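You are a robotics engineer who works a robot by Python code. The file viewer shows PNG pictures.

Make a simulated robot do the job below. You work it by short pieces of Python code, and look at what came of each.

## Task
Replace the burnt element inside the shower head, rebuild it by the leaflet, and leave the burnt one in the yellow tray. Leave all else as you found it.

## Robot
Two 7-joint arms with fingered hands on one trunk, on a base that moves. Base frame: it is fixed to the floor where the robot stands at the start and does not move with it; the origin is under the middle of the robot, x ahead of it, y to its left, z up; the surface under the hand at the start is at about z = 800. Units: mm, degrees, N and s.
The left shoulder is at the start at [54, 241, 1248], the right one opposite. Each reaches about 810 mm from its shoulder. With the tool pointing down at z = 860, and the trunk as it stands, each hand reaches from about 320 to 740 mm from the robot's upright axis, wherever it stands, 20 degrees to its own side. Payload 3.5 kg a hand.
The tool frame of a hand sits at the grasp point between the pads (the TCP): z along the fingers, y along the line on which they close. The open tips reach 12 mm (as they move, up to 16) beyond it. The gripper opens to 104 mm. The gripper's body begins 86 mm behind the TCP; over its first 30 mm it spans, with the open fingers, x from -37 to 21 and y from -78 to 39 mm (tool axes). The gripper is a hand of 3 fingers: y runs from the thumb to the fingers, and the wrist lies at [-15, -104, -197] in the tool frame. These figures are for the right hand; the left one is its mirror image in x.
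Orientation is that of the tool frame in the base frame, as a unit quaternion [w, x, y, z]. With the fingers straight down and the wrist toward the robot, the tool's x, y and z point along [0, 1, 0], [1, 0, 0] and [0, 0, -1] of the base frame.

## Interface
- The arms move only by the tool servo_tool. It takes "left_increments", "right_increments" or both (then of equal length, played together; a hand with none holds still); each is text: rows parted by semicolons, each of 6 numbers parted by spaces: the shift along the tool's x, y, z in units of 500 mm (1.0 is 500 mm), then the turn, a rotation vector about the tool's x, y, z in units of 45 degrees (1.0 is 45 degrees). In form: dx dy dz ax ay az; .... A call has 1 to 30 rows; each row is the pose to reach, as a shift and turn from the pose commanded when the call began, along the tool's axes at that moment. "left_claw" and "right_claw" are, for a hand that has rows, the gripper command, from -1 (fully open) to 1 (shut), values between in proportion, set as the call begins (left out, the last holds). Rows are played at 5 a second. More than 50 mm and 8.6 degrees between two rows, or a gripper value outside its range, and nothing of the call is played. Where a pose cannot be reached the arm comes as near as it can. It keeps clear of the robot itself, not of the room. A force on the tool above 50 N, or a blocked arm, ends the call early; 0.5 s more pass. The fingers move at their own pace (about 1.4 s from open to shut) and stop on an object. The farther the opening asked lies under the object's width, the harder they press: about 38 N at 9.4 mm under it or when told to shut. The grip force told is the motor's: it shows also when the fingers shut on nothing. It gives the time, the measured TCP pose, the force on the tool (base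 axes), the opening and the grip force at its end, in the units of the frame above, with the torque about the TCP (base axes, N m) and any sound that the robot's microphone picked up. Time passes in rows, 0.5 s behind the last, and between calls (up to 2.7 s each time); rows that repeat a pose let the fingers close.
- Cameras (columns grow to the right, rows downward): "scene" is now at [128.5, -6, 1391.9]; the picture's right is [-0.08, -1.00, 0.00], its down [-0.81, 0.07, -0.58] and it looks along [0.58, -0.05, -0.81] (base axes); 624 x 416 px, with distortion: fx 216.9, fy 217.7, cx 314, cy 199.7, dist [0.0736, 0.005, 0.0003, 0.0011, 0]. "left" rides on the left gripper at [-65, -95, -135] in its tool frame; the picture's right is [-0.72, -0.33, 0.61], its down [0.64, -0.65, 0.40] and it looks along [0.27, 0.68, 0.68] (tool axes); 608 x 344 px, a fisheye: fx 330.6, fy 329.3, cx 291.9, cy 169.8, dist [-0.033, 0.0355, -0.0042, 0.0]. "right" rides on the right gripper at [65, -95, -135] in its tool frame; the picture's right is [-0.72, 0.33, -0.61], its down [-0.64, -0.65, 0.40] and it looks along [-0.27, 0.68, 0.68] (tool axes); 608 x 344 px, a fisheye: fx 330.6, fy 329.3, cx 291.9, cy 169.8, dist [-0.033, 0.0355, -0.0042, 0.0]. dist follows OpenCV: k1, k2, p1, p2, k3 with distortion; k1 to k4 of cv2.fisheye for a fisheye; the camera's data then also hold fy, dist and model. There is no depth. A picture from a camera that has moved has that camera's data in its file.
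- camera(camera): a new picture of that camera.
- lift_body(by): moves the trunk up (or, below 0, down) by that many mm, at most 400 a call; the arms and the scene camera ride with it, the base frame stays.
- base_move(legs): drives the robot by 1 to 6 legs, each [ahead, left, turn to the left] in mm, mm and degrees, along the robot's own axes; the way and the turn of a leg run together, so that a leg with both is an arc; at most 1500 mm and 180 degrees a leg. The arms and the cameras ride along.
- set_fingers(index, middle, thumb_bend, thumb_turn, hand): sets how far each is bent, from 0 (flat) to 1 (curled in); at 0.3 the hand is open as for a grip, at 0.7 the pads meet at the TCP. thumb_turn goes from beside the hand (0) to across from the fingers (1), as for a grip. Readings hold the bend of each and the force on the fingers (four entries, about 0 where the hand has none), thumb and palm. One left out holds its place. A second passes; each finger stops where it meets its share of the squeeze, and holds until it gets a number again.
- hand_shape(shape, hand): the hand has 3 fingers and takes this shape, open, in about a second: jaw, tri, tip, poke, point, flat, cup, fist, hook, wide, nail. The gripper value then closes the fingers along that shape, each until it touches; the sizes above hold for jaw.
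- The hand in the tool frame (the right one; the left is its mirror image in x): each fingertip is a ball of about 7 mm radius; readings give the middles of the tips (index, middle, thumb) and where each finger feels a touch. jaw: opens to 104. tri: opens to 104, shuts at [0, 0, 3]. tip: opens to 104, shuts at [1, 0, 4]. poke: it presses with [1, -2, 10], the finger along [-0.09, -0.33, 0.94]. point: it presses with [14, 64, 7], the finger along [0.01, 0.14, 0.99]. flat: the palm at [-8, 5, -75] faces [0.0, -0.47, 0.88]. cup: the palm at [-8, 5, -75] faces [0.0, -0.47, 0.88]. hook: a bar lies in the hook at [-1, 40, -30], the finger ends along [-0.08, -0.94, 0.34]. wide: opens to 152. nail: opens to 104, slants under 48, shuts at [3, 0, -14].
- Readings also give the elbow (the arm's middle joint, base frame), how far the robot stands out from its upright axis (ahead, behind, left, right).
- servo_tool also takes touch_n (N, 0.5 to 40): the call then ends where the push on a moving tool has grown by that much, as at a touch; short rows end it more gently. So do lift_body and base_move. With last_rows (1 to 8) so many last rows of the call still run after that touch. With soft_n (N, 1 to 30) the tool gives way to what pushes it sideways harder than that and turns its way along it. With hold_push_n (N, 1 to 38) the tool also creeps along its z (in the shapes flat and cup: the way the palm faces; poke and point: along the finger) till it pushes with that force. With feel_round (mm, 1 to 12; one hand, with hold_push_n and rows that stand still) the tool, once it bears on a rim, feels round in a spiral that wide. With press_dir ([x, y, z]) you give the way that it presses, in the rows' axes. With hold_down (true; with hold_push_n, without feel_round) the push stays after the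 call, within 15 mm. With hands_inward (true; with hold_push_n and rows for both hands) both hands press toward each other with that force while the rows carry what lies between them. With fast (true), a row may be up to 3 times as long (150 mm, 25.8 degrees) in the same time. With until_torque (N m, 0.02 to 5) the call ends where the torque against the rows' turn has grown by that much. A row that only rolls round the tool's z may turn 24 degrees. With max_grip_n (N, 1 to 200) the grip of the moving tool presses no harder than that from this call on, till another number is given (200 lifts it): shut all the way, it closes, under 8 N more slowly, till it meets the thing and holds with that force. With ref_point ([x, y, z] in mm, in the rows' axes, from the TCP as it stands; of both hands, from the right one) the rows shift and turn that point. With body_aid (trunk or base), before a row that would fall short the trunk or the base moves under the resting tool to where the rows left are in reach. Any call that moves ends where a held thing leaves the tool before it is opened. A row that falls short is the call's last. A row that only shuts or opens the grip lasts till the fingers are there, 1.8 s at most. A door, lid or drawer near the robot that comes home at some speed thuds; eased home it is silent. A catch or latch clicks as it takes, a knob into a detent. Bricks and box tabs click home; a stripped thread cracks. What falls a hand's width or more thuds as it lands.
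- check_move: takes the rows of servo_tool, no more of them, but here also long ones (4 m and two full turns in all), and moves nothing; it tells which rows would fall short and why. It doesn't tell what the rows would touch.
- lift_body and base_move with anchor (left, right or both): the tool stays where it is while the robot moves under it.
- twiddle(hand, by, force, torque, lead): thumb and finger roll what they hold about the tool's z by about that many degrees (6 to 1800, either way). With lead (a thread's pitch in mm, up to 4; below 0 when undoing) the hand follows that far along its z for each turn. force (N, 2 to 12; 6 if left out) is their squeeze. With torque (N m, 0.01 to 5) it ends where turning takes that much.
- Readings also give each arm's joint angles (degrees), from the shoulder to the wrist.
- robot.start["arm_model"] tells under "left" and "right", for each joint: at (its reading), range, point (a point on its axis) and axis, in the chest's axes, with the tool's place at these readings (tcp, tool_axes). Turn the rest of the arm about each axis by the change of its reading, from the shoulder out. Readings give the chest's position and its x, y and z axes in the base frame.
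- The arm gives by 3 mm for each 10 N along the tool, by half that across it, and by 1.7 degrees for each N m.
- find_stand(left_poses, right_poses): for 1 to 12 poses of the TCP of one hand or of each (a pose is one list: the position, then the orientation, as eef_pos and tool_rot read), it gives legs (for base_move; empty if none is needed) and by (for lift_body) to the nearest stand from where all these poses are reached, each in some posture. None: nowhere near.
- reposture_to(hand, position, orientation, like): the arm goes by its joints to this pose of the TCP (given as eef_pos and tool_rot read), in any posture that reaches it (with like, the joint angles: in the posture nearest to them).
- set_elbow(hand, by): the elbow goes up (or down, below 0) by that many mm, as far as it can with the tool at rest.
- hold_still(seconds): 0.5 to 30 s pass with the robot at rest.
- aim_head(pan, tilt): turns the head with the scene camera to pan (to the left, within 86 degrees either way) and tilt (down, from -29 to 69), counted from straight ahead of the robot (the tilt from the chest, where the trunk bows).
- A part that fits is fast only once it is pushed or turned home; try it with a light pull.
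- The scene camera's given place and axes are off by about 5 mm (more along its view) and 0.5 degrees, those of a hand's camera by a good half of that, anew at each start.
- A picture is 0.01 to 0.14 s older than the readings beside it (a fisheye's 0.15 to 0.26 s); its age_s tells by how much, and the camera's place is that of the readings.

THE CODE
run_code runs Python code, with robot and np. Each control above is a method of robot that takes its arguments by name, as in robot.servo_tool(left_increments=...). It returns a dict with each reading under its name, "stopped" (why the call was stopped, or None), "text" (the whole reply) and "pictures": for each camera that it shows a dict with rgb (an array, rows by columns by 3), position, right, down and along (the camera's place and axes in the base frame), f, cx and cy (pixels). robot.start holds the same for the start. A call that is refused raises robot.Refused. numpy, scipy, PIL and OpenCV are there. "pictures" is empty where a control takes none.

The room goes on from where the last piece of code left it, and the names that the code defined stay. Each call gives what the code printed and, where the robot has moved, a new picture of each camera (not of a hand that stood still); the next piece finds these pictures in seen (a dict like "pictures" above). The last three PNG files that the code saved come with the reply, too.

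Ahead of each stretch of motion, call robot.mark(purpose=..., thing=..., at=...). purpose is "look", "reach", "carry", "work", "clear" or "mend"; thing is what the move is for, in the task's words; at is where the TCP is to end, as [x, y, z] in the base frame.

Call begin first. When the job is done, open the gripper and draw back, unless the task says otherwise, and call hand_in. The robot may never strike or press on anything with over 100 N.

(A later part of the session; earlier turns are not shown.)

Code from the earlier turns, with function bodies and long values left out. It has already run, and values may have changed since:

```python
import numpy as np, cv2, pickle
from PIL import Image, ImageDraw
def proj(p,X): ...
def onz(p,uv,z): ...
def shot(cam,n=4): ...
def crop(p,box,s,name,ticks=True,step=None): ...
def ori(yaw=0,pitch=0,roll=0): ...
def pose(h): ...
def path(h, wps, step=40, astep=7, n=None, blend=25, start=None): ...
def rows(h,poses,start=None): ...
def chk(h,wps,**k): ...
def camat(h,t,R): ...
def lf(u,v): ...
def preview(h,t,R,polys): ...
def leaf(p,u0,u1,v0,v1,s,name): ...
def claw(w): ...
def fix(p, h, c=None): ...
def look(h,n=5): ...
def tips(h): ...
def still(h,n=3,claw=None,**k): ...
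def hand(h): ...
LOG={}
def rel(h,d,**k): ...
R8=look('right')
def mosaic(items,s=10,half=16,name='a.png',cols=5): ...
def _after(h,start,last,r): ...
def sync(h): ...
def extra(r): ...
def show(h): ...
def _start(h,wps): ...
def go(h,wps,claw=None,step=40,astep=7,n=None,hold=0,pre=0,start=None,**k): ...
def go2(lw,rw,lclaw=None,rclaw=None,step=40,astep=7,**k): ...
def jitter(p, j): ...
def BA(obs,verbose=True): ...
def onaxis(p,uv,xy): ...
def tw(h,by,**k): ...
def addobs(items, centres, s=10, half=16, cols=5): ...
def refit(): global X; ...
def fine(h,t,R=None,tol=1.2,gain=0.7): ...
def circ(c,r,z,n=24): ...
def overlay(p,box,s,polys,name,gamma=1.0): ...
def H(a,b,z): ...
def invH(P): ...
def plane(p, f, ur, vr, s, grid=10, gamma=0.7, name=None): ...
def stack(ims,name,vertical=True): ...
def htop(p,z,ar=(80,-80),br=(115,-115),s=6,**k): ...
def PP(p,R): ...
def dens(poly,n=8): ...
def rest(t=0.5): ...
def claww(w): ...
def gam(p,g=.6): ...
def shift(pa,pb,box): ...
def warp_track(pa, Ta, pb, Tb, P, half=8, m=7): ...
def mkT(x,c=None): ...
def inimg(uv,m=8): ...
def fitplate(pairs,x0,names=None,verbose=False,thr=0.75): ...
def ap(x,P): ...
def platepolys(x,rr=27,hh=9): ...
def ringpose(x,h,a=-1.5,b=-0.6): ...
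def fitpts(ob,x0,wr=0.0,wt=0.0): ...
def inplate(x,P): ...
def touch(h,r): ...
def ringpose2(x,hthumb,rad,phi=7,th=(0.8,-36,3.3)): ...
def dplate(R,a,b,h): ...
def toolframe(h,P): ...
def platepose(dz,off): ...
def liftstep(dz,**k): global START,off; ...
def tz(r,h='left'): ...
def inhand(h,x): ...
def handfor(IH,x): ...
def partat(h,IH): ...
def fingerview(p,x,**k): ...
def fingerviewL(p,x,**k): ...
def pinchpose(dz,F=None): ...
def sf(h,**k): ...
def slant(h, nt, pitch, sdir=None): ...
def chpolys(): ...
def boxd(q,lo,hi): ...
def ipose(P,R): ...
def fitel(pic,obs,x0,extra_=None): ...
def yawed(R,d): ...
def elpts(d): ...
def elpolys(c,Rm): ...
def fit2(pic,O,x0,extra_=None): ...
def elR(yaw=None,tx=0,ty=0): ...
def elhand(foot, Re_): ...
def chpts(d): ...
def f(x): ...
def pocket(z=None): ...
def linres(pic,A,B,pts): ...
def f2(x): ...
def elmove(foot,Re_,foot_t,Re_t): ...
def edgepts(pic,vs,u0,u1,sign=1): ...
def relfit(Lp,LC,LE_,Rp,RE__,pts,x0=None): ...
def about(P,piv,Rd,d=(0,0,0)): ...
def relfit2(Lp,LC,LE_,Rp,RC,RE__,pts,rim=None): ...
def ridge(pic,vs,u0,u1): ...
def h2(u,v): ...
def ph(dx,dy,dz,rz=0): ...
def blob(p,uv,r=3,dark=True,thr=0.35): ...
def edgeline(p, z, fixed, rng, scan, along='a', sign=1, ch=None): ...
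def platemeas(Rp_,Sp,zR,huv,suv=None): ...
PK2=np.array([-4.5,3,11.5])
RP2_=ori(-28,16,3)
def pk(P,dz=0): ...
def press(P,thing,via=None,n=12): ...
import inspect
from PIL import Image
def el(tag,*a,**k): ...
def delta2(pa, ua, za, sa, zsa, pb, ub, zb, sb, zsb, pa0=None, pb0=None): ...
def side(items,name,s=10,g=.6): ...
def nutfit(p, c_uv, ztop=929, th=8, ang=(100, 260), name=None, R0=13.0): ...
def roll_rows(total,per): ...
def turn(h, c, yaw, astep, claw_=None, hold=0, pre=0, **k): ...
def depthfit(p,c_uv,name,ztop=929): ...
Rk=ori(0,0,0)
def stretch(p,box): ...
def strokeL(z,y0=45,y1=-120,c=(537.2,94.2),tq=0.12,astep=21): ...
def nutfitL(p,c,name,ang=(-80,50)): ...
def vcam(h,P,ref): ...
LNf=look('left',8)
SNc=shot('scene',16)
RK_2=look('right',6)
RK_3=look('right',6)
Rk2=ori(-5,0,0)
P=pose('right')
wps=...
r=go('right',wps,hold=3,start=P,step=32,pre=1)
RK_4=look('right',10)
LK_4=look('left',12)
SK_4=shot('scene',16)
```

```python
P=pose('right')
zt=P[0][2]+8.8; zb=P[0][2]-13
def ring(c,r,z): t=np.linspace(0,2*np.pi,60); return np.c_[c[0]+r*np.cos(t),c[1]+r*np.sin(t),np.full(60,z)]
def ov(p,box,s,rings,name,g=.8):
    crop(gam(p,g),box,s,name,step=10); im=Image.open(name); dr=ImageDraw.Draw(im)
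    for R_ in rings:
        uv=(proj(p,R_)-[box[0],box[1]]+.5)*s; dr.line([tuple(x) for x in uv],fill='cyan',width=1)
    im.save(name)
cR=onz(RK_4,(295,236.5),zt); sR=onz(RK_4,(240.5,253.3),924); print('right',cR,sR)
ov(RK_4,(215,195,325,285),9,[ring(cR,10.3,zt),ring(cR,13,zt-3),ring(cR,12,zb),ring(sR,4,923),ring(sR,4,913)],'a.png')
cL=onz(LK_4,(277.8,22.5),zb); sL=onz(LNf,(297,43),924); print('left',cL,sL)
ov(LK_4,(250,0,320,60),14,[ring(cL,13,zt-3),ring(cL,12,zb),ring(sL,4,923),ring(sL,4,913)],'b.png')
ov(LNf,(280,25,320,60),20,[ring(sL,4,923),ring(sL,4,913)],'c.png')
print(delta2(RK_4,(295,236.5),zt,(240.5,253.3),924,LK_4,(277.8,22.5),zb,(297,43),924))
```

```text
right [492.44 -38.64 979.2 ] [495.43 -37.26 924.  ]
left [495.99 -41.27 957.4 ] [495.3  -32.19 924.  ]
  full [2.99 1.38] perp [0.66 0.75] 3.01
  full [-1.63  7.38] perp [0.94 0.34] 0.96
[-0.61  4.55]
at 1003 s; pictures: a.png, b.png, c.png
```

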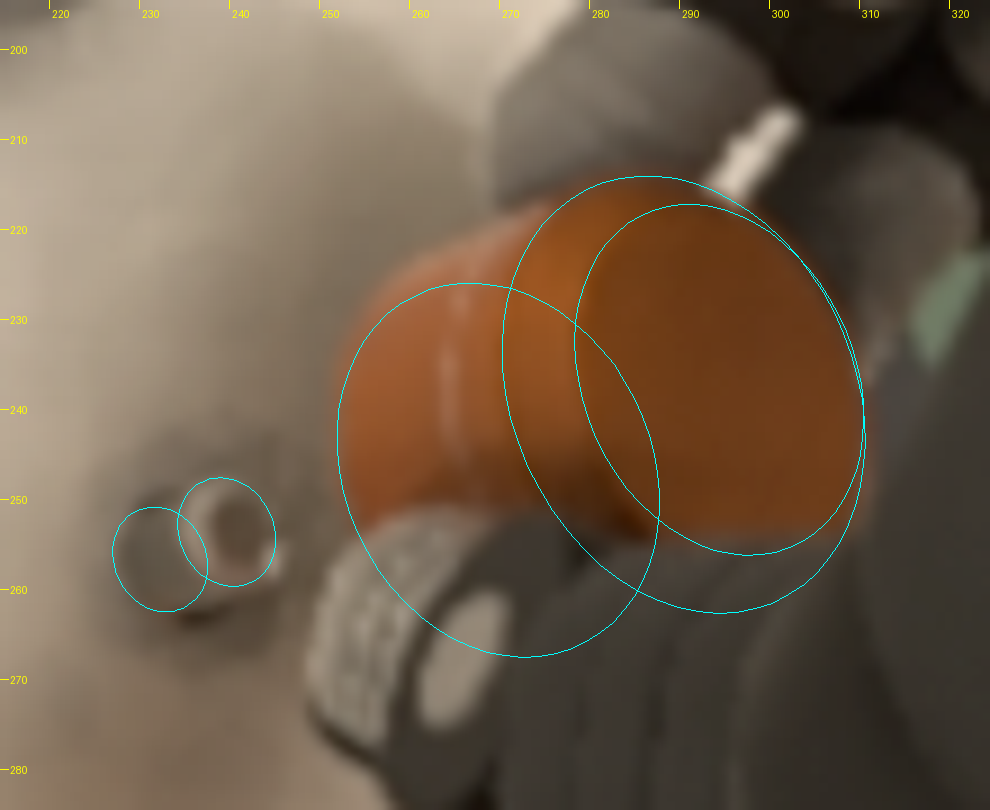

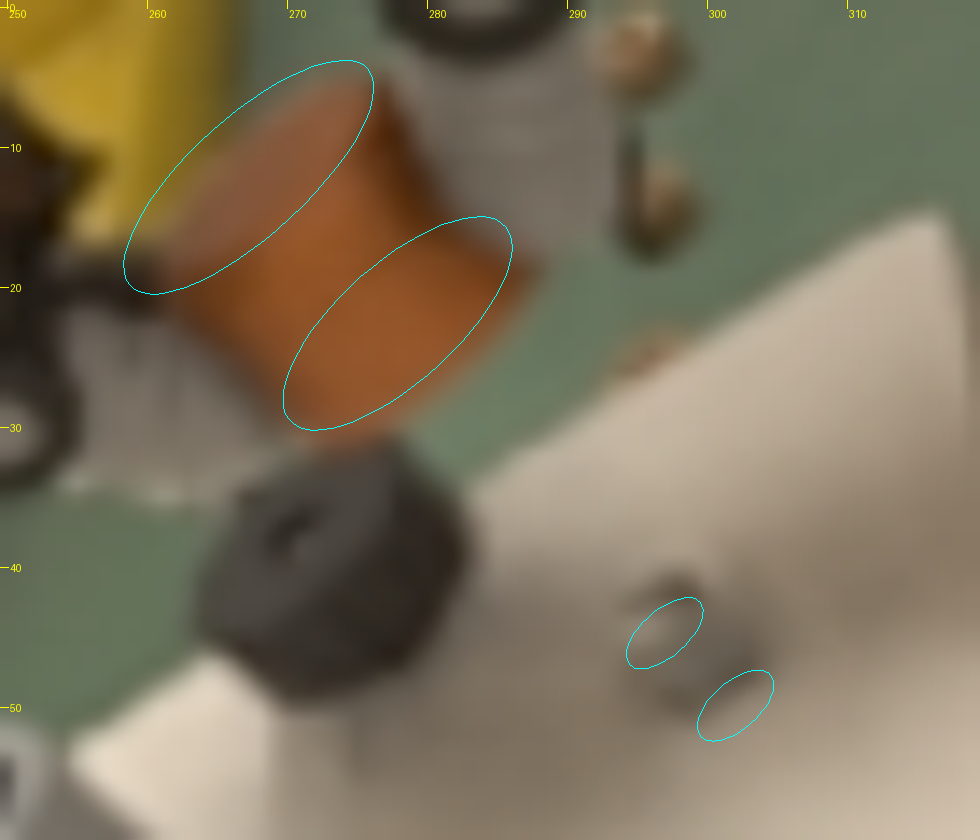

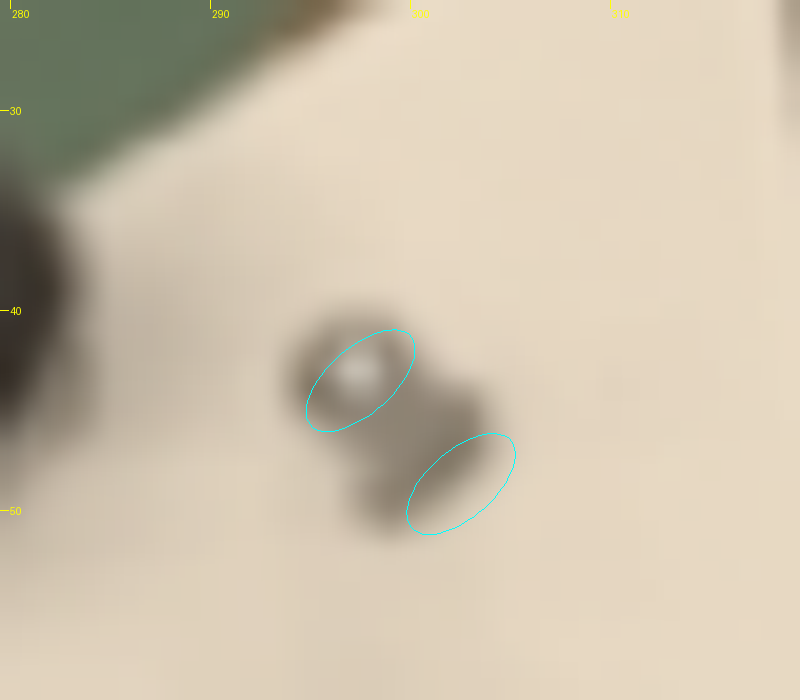

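```python
tg=np.array([495.4,-32.0,942.])
r=go('right',[(np.array([tg[0],tg[1],955]),Rk2),(tg,Rk2)],step=7,hold=3,start=P,touch_n=3)
RK_5=look('right',8); LK_5=look('left',12); SK_5=shot('scene',16)
P=pose('right'); zt=P[0][2]+8.8; zb=P[0][2]-13
sL=onz(LK_4,(297,44),924)
ov(LK_5,(265,10,320,60),17,[ring(sL,13,z_) for z_ in (zt-3,zb)]+[ring(sL,4,923)],'b.png')
sS=onz(SNc,(310.5,319),924)
ov(SK_5,(290,290,335,335),18,[ring(sS,13,z_) for z_ in (zt-3,zb)]+[ring(sS,4,923)],'c.png')
ov(RK_5,(215,195,325,285),9,[ring(sR,13,z_) for z_ in (zt-3,zb)]+[ring(sR,4,923),ring(sR,4,913)],'a.png')
```

```text
right p [496.2 -32.8 940.3] ypr [-5.11 -0.    0.  ] F [-0.1, -0.1, 0.0] T [0.0, 0.01, 0.04] w 21.1 g 11.2 | t 1005.5
at 1005 s; pictures: scene, right, b.png, c.png, a.png
```

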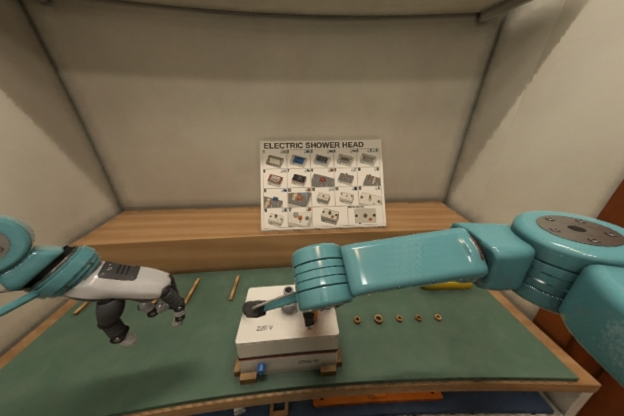

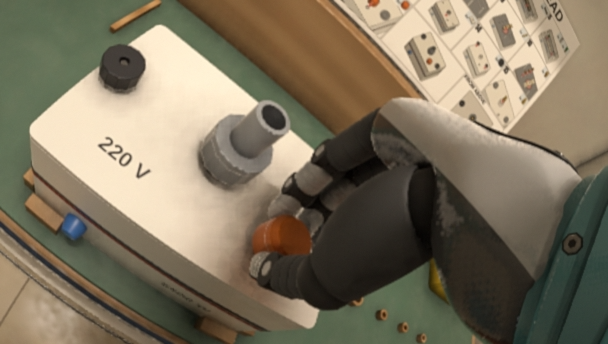

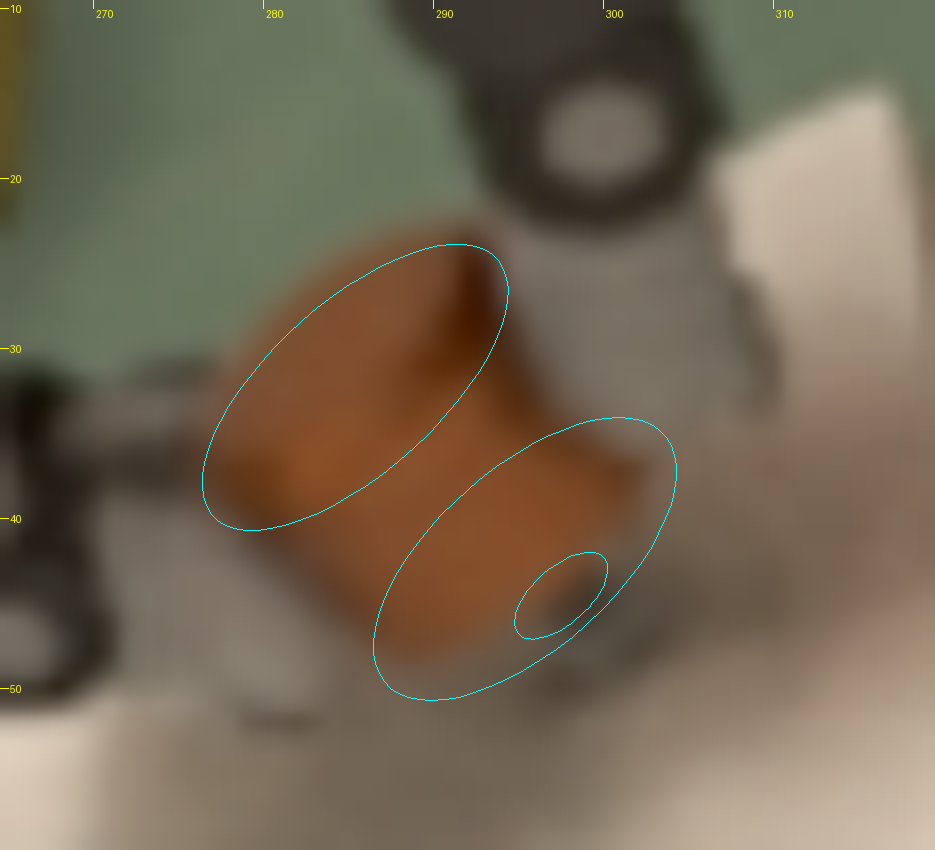

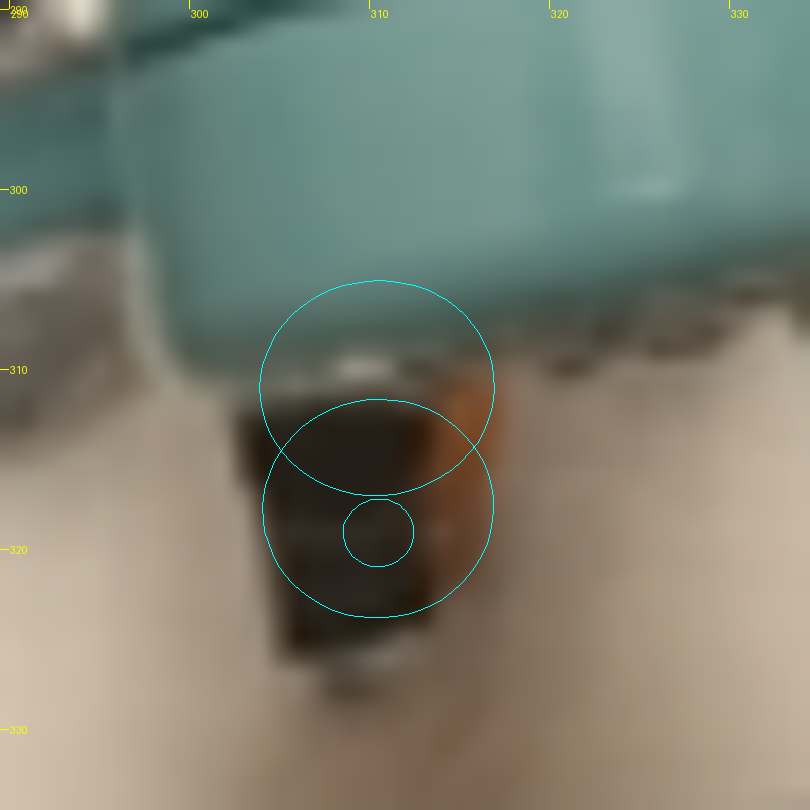

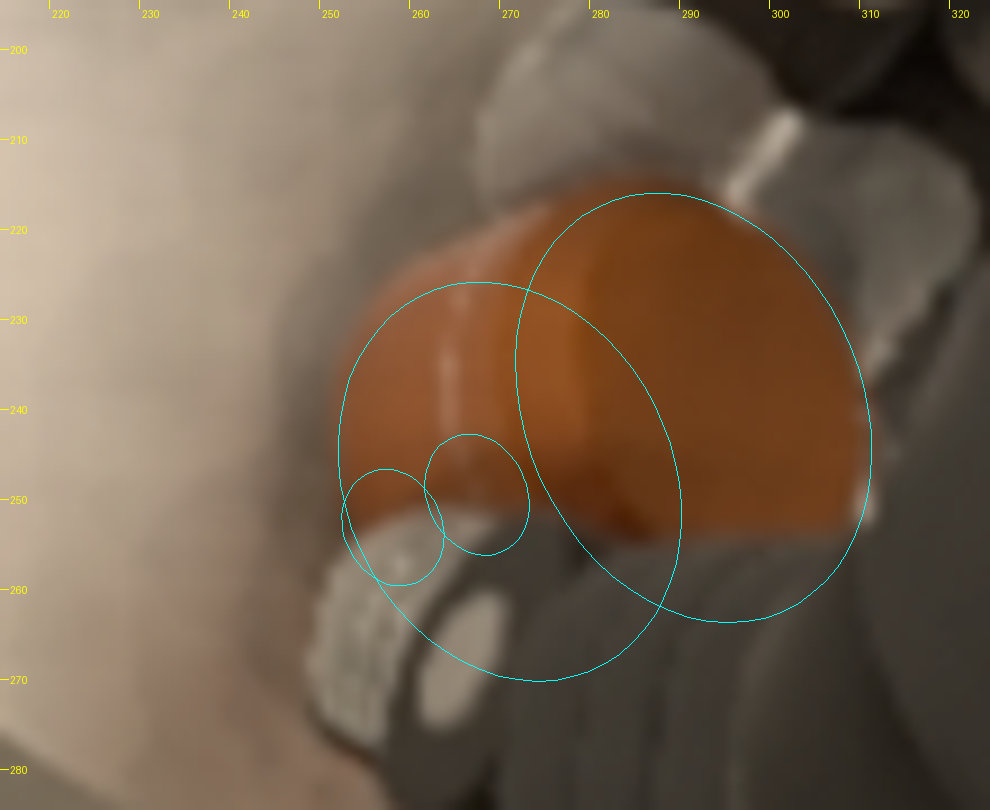

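```python
P=pose('right')
r=go('right',[(P[0]+[-0.6,0.1,-1.5],Rk2),(np.array([P[0][0]-0.6,P[0][1]+0.1,926.]),Rk2)],step=2,hold=2,start=P,touch_n=3.5)
hand('right'); touch('right',r)
RK_6=look('right',8); LK_6=look('left',12)
side([(RK_5,(278,236),45),(RK_6,(278,236),45)],'a.png',s=11)
ov(LK_6,(265,10,320,65),17,[ring(sL,4,923)],'b.png')
```

```text
right p [496.2 -32.5 928.5] ypr [-4.54  0.08  0.08] F [0.8, 0.4, 1.4] T [-0.01, 0.02, 0.0] w 21.2 g 11.1 | t 1007.9
   tips [[5.4, 15.1, 2.8], [-10.9, 15.7, 4.4], [0.0, -18.3, 2.2]] ff [4.9, 5.4, 0.1, 0.1, 9.5, 0.0]
    ['right_touch: [[4.6, 10.5, 1.8], [-8.4, 11.6, 3.5], [-1.4, -13.1, 1.6]]']
at 1008 s; pictures: scene, right, a1.png, a.png, b.png
```

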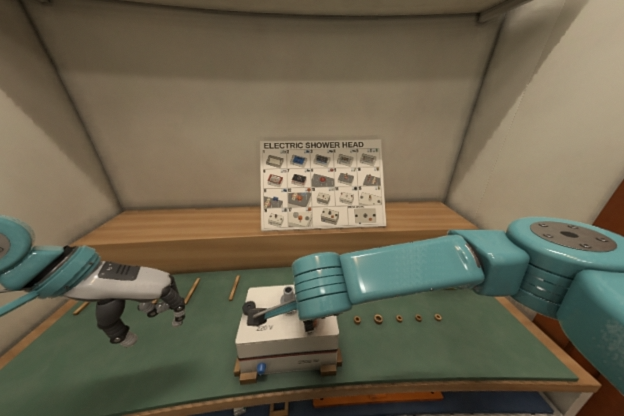

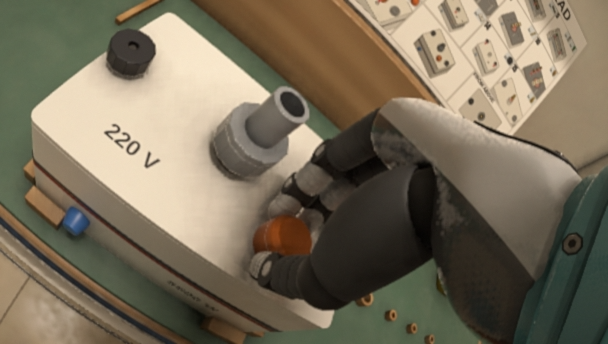

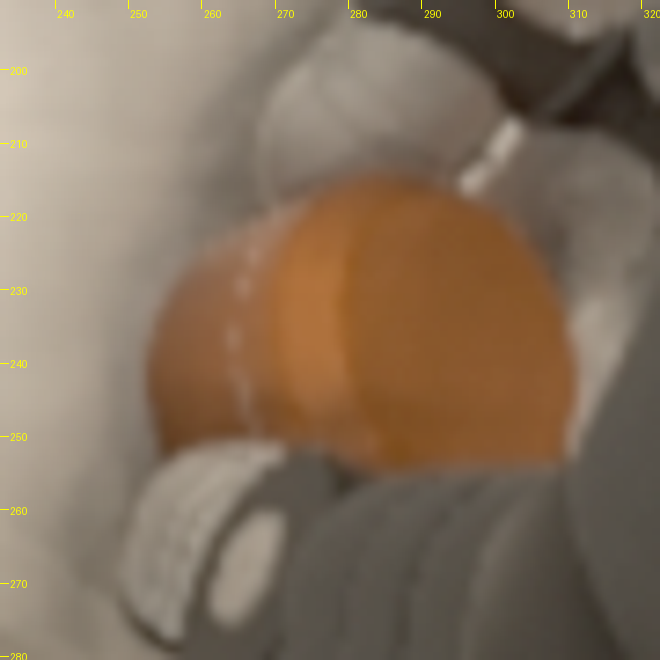

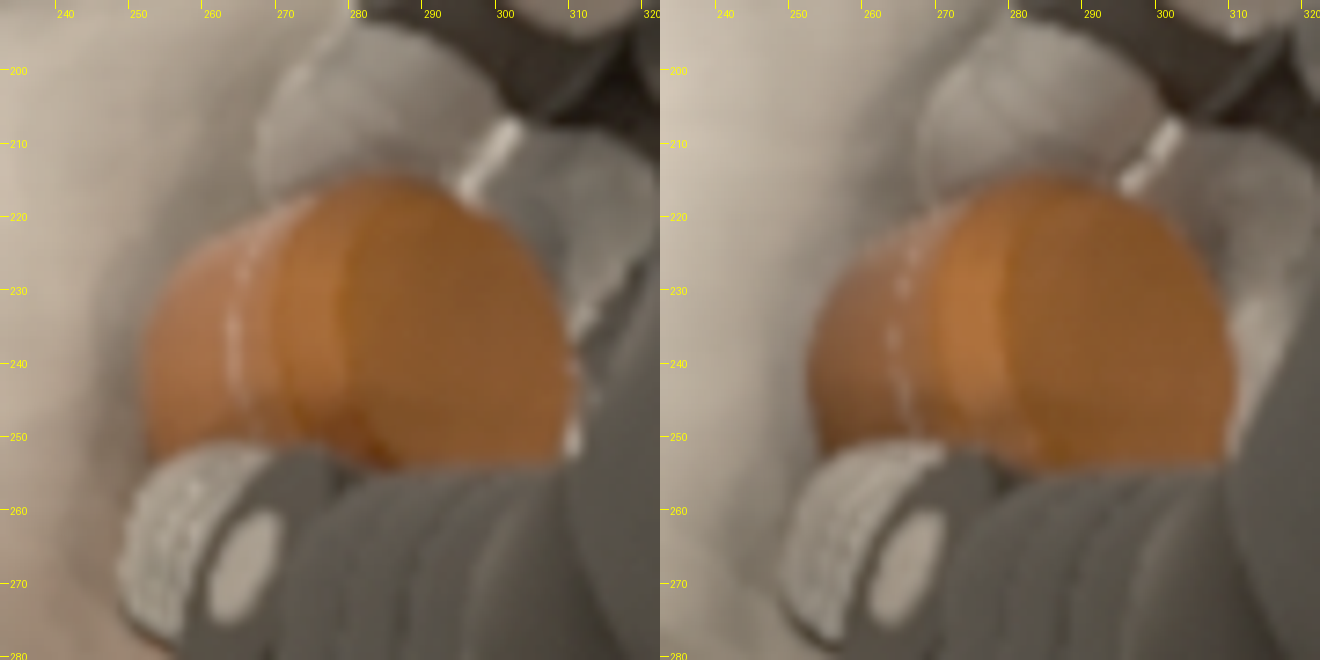

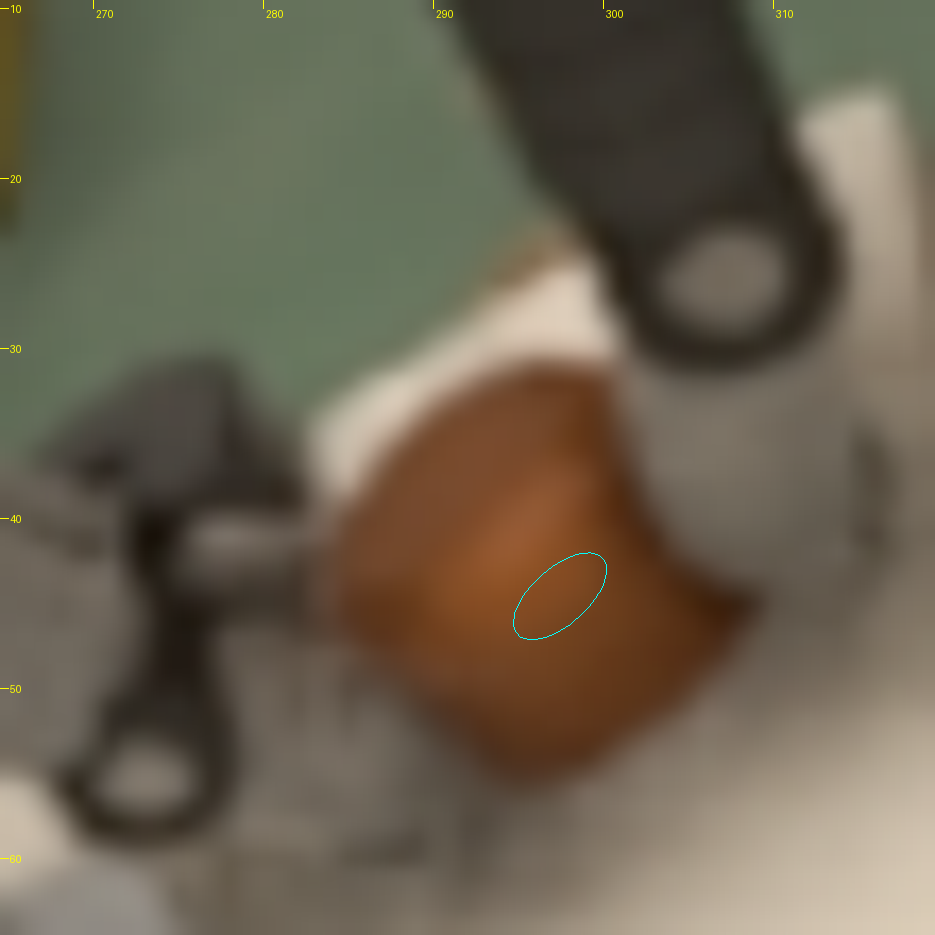

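```python
robot.mark(purpose='work',thing='orange knob',at=[496,-32.5,926.5])
P=pose('right')
r=go('right',[(P[0]+[0,0,-7],P[1])],step=1.0,hold=1,start=P,touch_n=15)
hand('right'); touch('right',r); print([l for l in r['text'].split('\n') if 'sound' in l or 'heard' in l])
RK_7=look('right',8); LK_7=look('left',12)
side([(RK_6,(278,236),45),(RK_7,(278,236),45)],'a.png',s=11)
ov(LK_7,(265,10,320,65),17,[ring(sL,4,923)],'b.png')
```

```text
right p [497.7 -25.3 926.4] ypr [-3.97  0.55  0.42] F [5.8, 5.6, 1.7] T [0.0, -0.01, 0.05] w 9.4 g 16.1 | t 1010.1
   >> stopped in row 8 (right hand): the force on the tool changed by as much as was asked; the commanded pose now lies on the row's line, as far along as the tool got
   tips [[5.1, 5.8, 2.1], [-11.1, 11.4, 3.5], [5.7, 1.4, -2.0]] ff [0.1, 6.0, 0.0, 0.1, 0.0, 0.1]
    ['right_touch: [-, [-10.4, 9.8, 3.8], -]']
[]
at 1010 s; pictures: scene, right, a1.png, a.png, b.png
```

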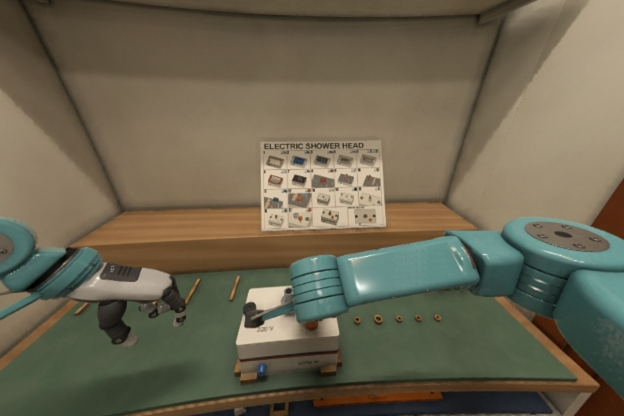

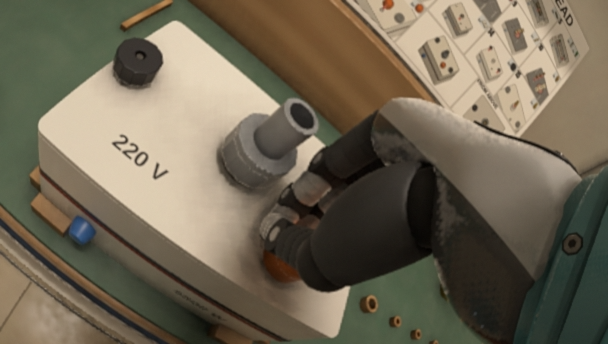

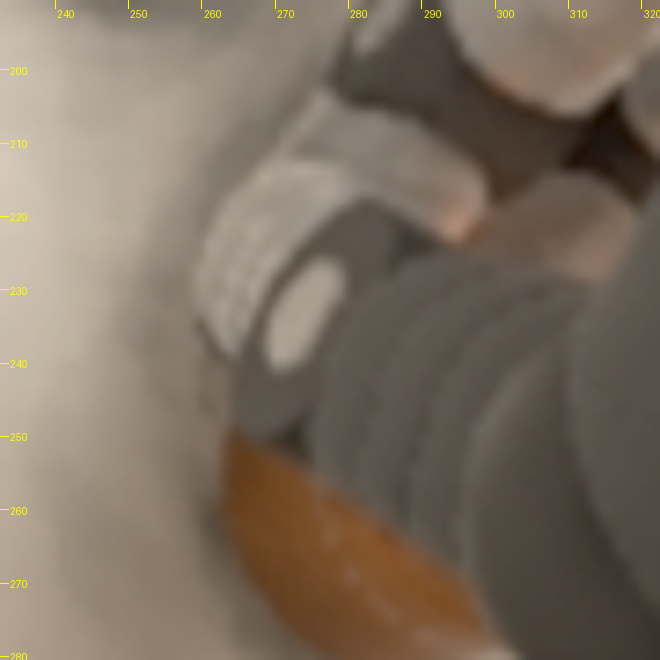

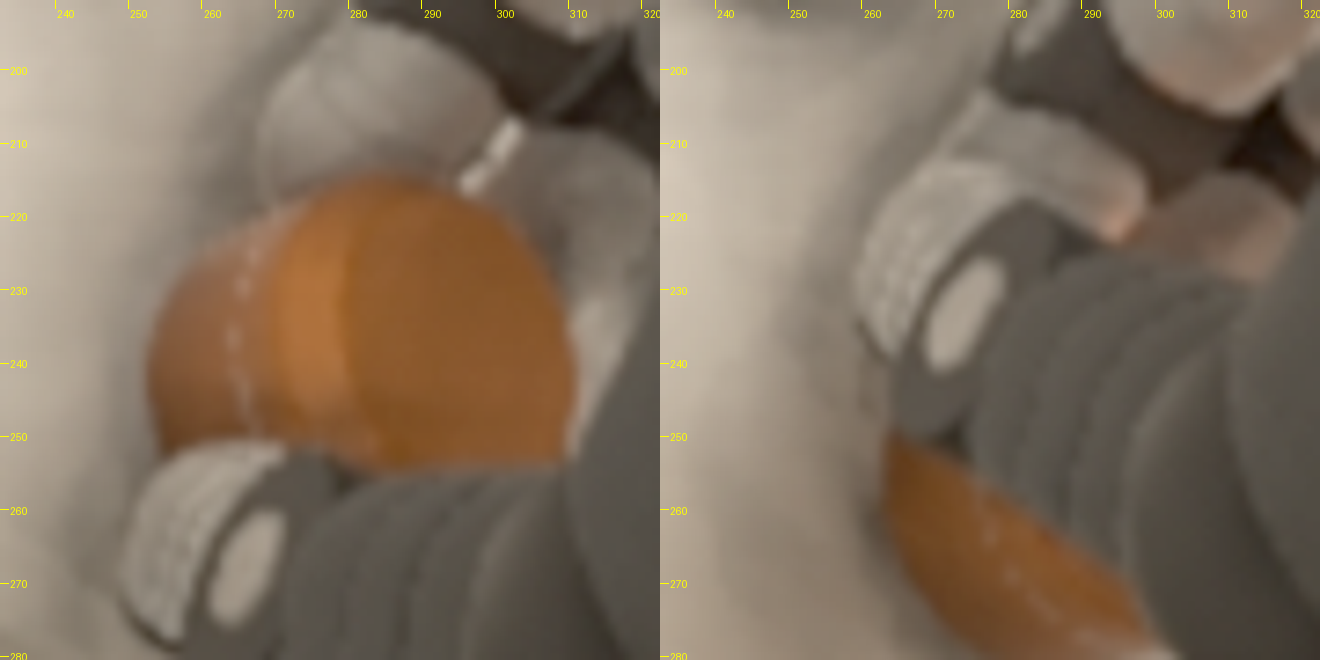

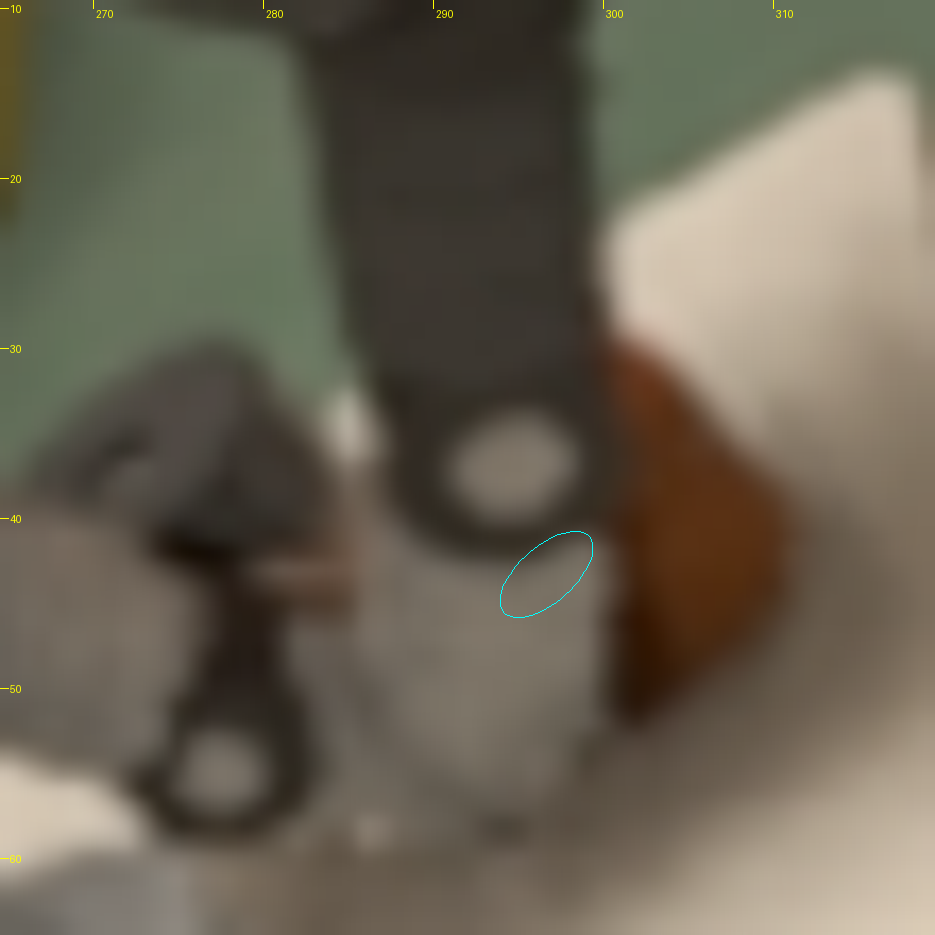

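```python
print(r['text'][-500:]); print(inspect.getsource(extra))
robot.mark(purpose='mend',thing='orange knob (fingers slipped off it)',at=[499,-24,962])
P=pose('right')
r=go('right',[(P[0]+[2,3,3],P[1]),(P[0]+[2.5,4,14],P[1]),(P[0]+[0,2,38],P[1])],step=6,hold=2,start=P)
hand('right')
RK_8=look('right',8); LK_8=look('left',12); SK_8=shot('scene',16)
Image.fromarray(RK_8['rgb']).resize((1216,688)).save('a.png')
crop(gam(LK_8,.8),(225,10,395,220),5,'b.png',step=10)
crop(SK_8,(225,270,350,390),8,'c.png',step=10)
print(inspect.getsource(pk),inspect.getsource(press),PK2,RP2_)
```

```text
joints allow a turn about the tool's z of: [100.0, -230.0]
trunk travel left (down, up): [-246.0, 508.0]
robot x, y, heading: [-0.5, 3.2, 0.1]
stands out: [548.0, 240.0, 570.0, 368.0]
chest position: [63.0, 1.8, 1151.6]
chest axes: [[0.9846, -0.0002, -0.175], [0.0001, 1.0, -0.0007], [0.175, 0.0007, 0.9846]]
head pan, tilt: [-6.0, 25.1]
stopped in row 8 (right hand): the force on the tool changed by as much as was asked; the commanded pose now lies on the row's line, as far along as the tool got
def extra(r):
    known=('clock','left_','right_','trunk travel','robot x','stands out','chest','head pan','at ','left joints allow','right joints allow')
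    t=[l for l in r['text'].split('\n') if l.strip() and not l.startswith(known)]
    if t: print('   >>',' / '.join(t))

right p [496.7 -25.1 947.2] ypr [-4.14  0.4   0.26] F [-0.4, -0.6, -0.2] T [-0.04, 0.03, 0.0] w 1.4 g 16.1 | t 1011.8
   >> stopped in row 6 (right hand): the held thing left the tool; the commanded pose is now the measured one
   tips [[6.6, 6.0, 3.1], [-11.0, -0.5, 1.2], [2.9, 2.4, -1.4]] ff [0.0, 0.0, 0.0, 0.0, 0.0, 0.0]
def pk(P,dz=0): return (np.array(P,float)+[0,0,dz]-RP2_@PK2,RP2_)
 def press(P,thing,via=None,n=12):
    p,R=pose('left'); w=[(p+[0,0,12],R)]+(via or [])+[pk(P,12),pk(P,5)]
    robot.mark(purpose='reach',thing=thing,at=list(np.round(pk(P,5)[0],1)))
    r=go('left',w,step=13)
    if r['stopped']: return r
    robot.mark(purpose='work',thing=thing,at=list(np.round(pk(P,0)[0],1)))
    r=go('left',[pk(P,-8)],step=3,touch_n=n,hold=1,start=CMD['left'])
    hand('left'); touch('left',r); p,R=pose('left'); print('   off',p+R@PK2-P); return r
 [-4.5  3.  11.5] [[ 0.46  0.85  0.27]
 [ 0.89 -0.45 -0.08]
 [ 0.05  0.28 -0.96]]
at 1013 s; pictures: scene, right, a.png, b.png, c.png
```

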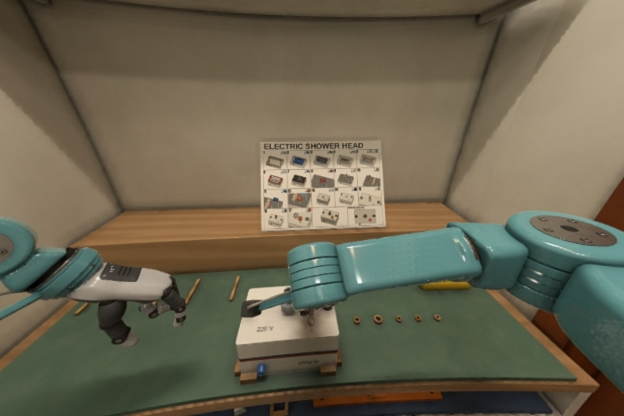

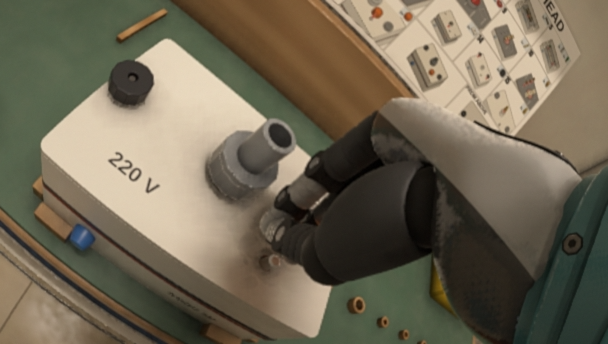

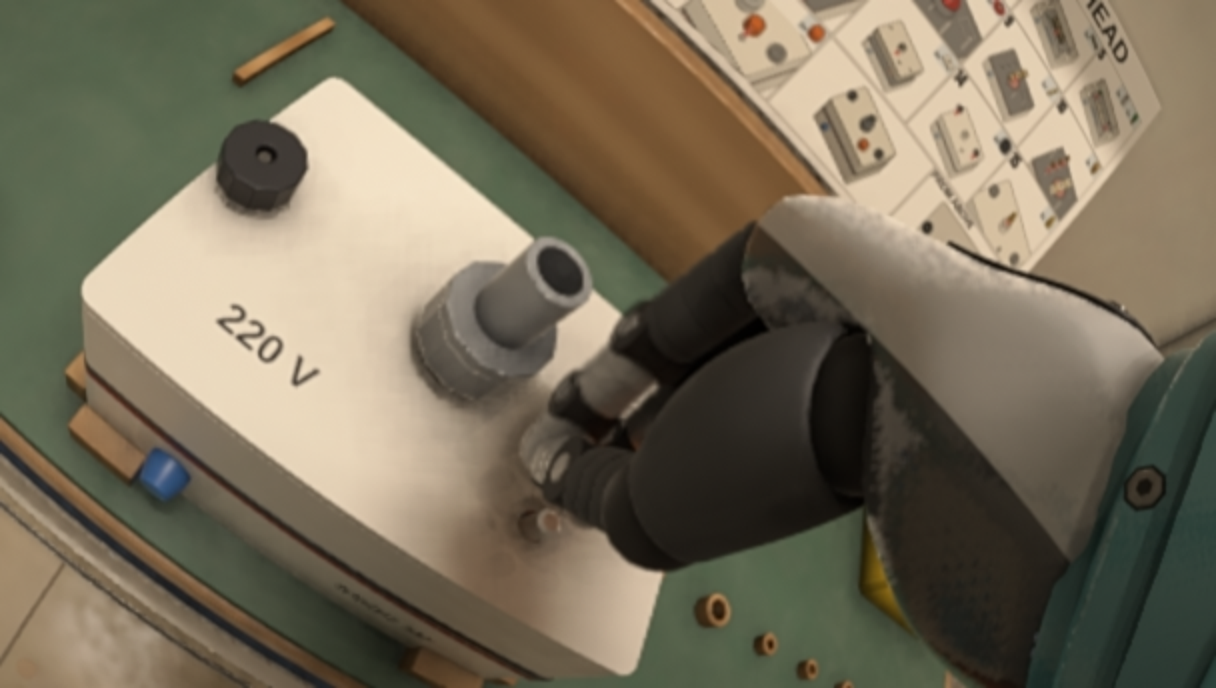

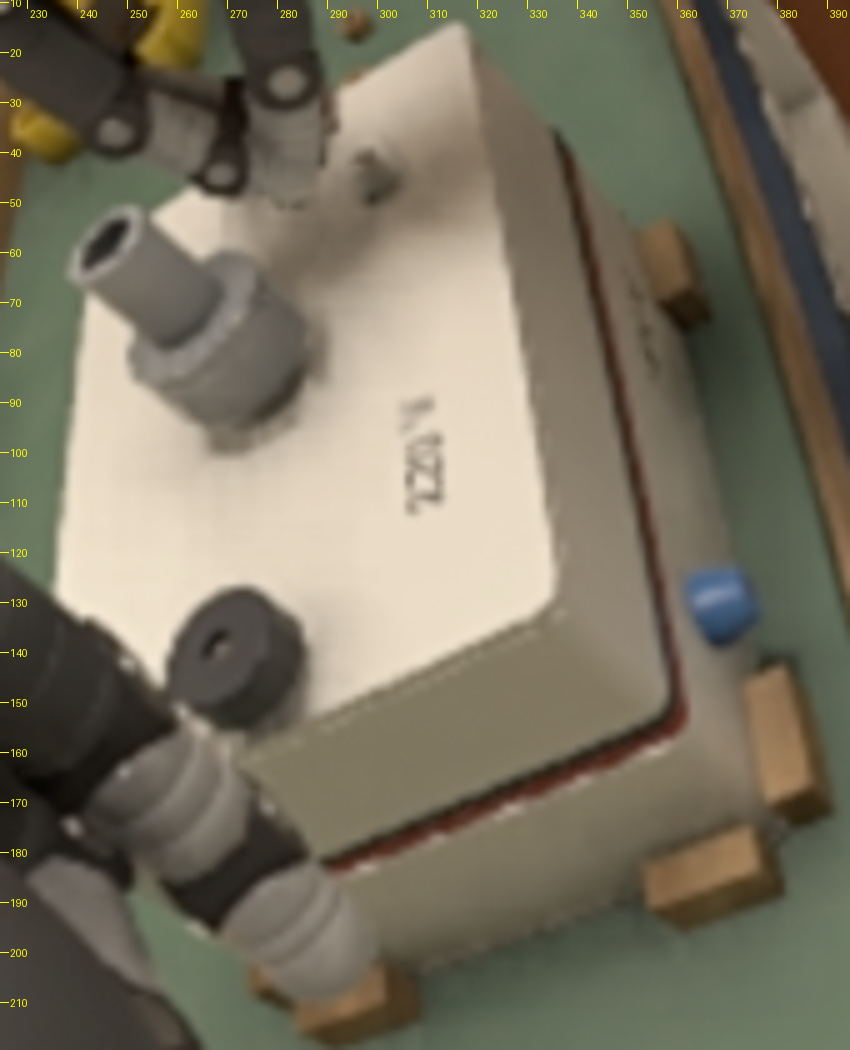

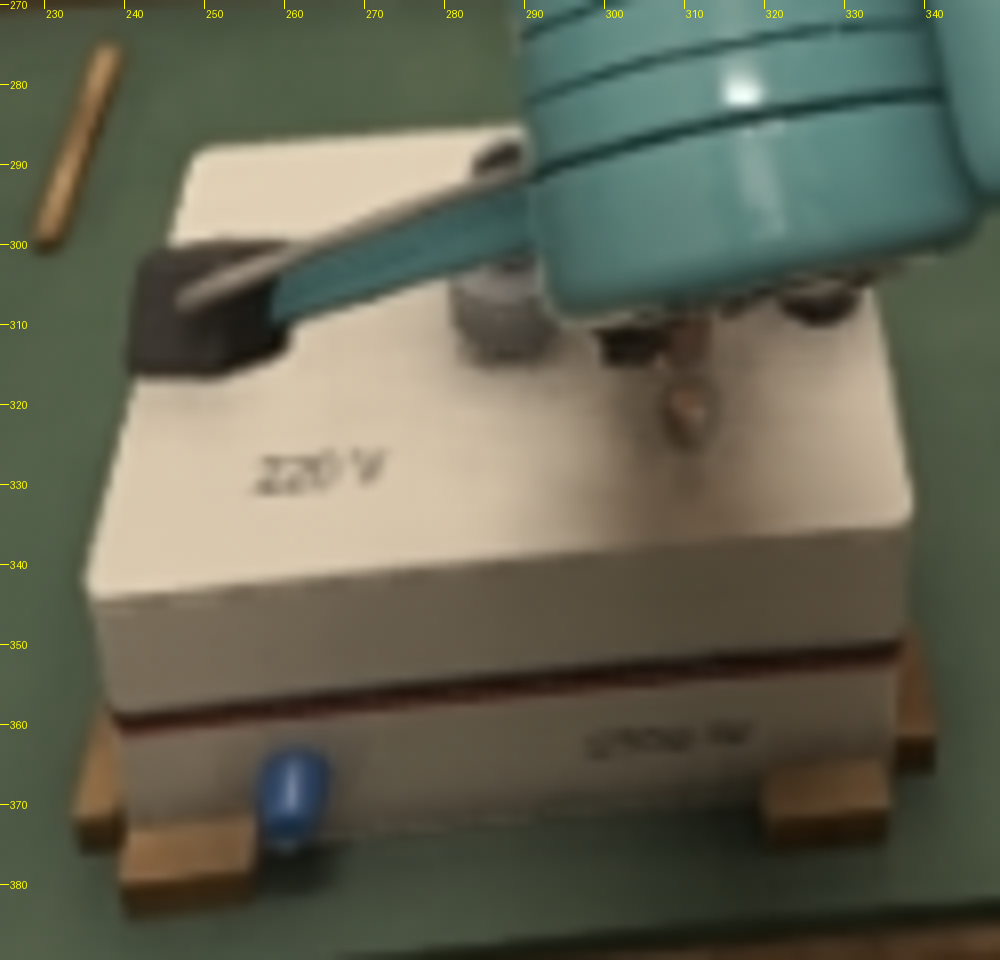

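```python
print(r['text'][-300:])
def orange(p):
    a=p['rgb'].astype(float); m=(a[...,0]>70)&(a[...,0]>1.75*a[...,1])&(a[...,1]>1.5*a[...,2])
    n,lab,st,ce=cv2.connectedComponentsWithStats(m.astype(np.uint8)); return [(np.round(ce[i]),int(st[i,4])) for i in range(1,n) if st[i,4]>=6]
for p in (RK_8,LK_8,SK_8): print(orange(p))
Image.fromarray(gam(SK_8,.8)['rgb']).resize((1560,1040),Image.BICUBIC).save('a.png')
Image.fromarray(gam(LK_8,.8)['rgb']).resize((1520,860),Image.BICUBIC).save('b.png')
crop(gam(RK_8,.5),(240,160,380,300),7,'c.png',step=10)
```

```text
.2, 0.1]
stands out: [540.0, 240.0, 570.0, 366.0]
chest position: [63.7, -0.9, 1151.7]
chest axes: [[0.9846, 0.0, -0.1748], [0.0, 1.0, -0.0001], [0.1748, 0.0, 0.9846]]
head pan, tilt: [-6.0, 25.1]
stopped in row 6 (right hand): the held thing left the tool; the commanded pose is now the measured one
[(array([377.,  12.]), 55), (array([408.,  16.]), 26)]
[(array([ 75., 116.]), 7)]
[(array([614., 209.]), 739), (array([549., 321.]), 209), (array([380., 398.]), 882)]
at 1013 s; pictures: a.png, b.png, c.png
```

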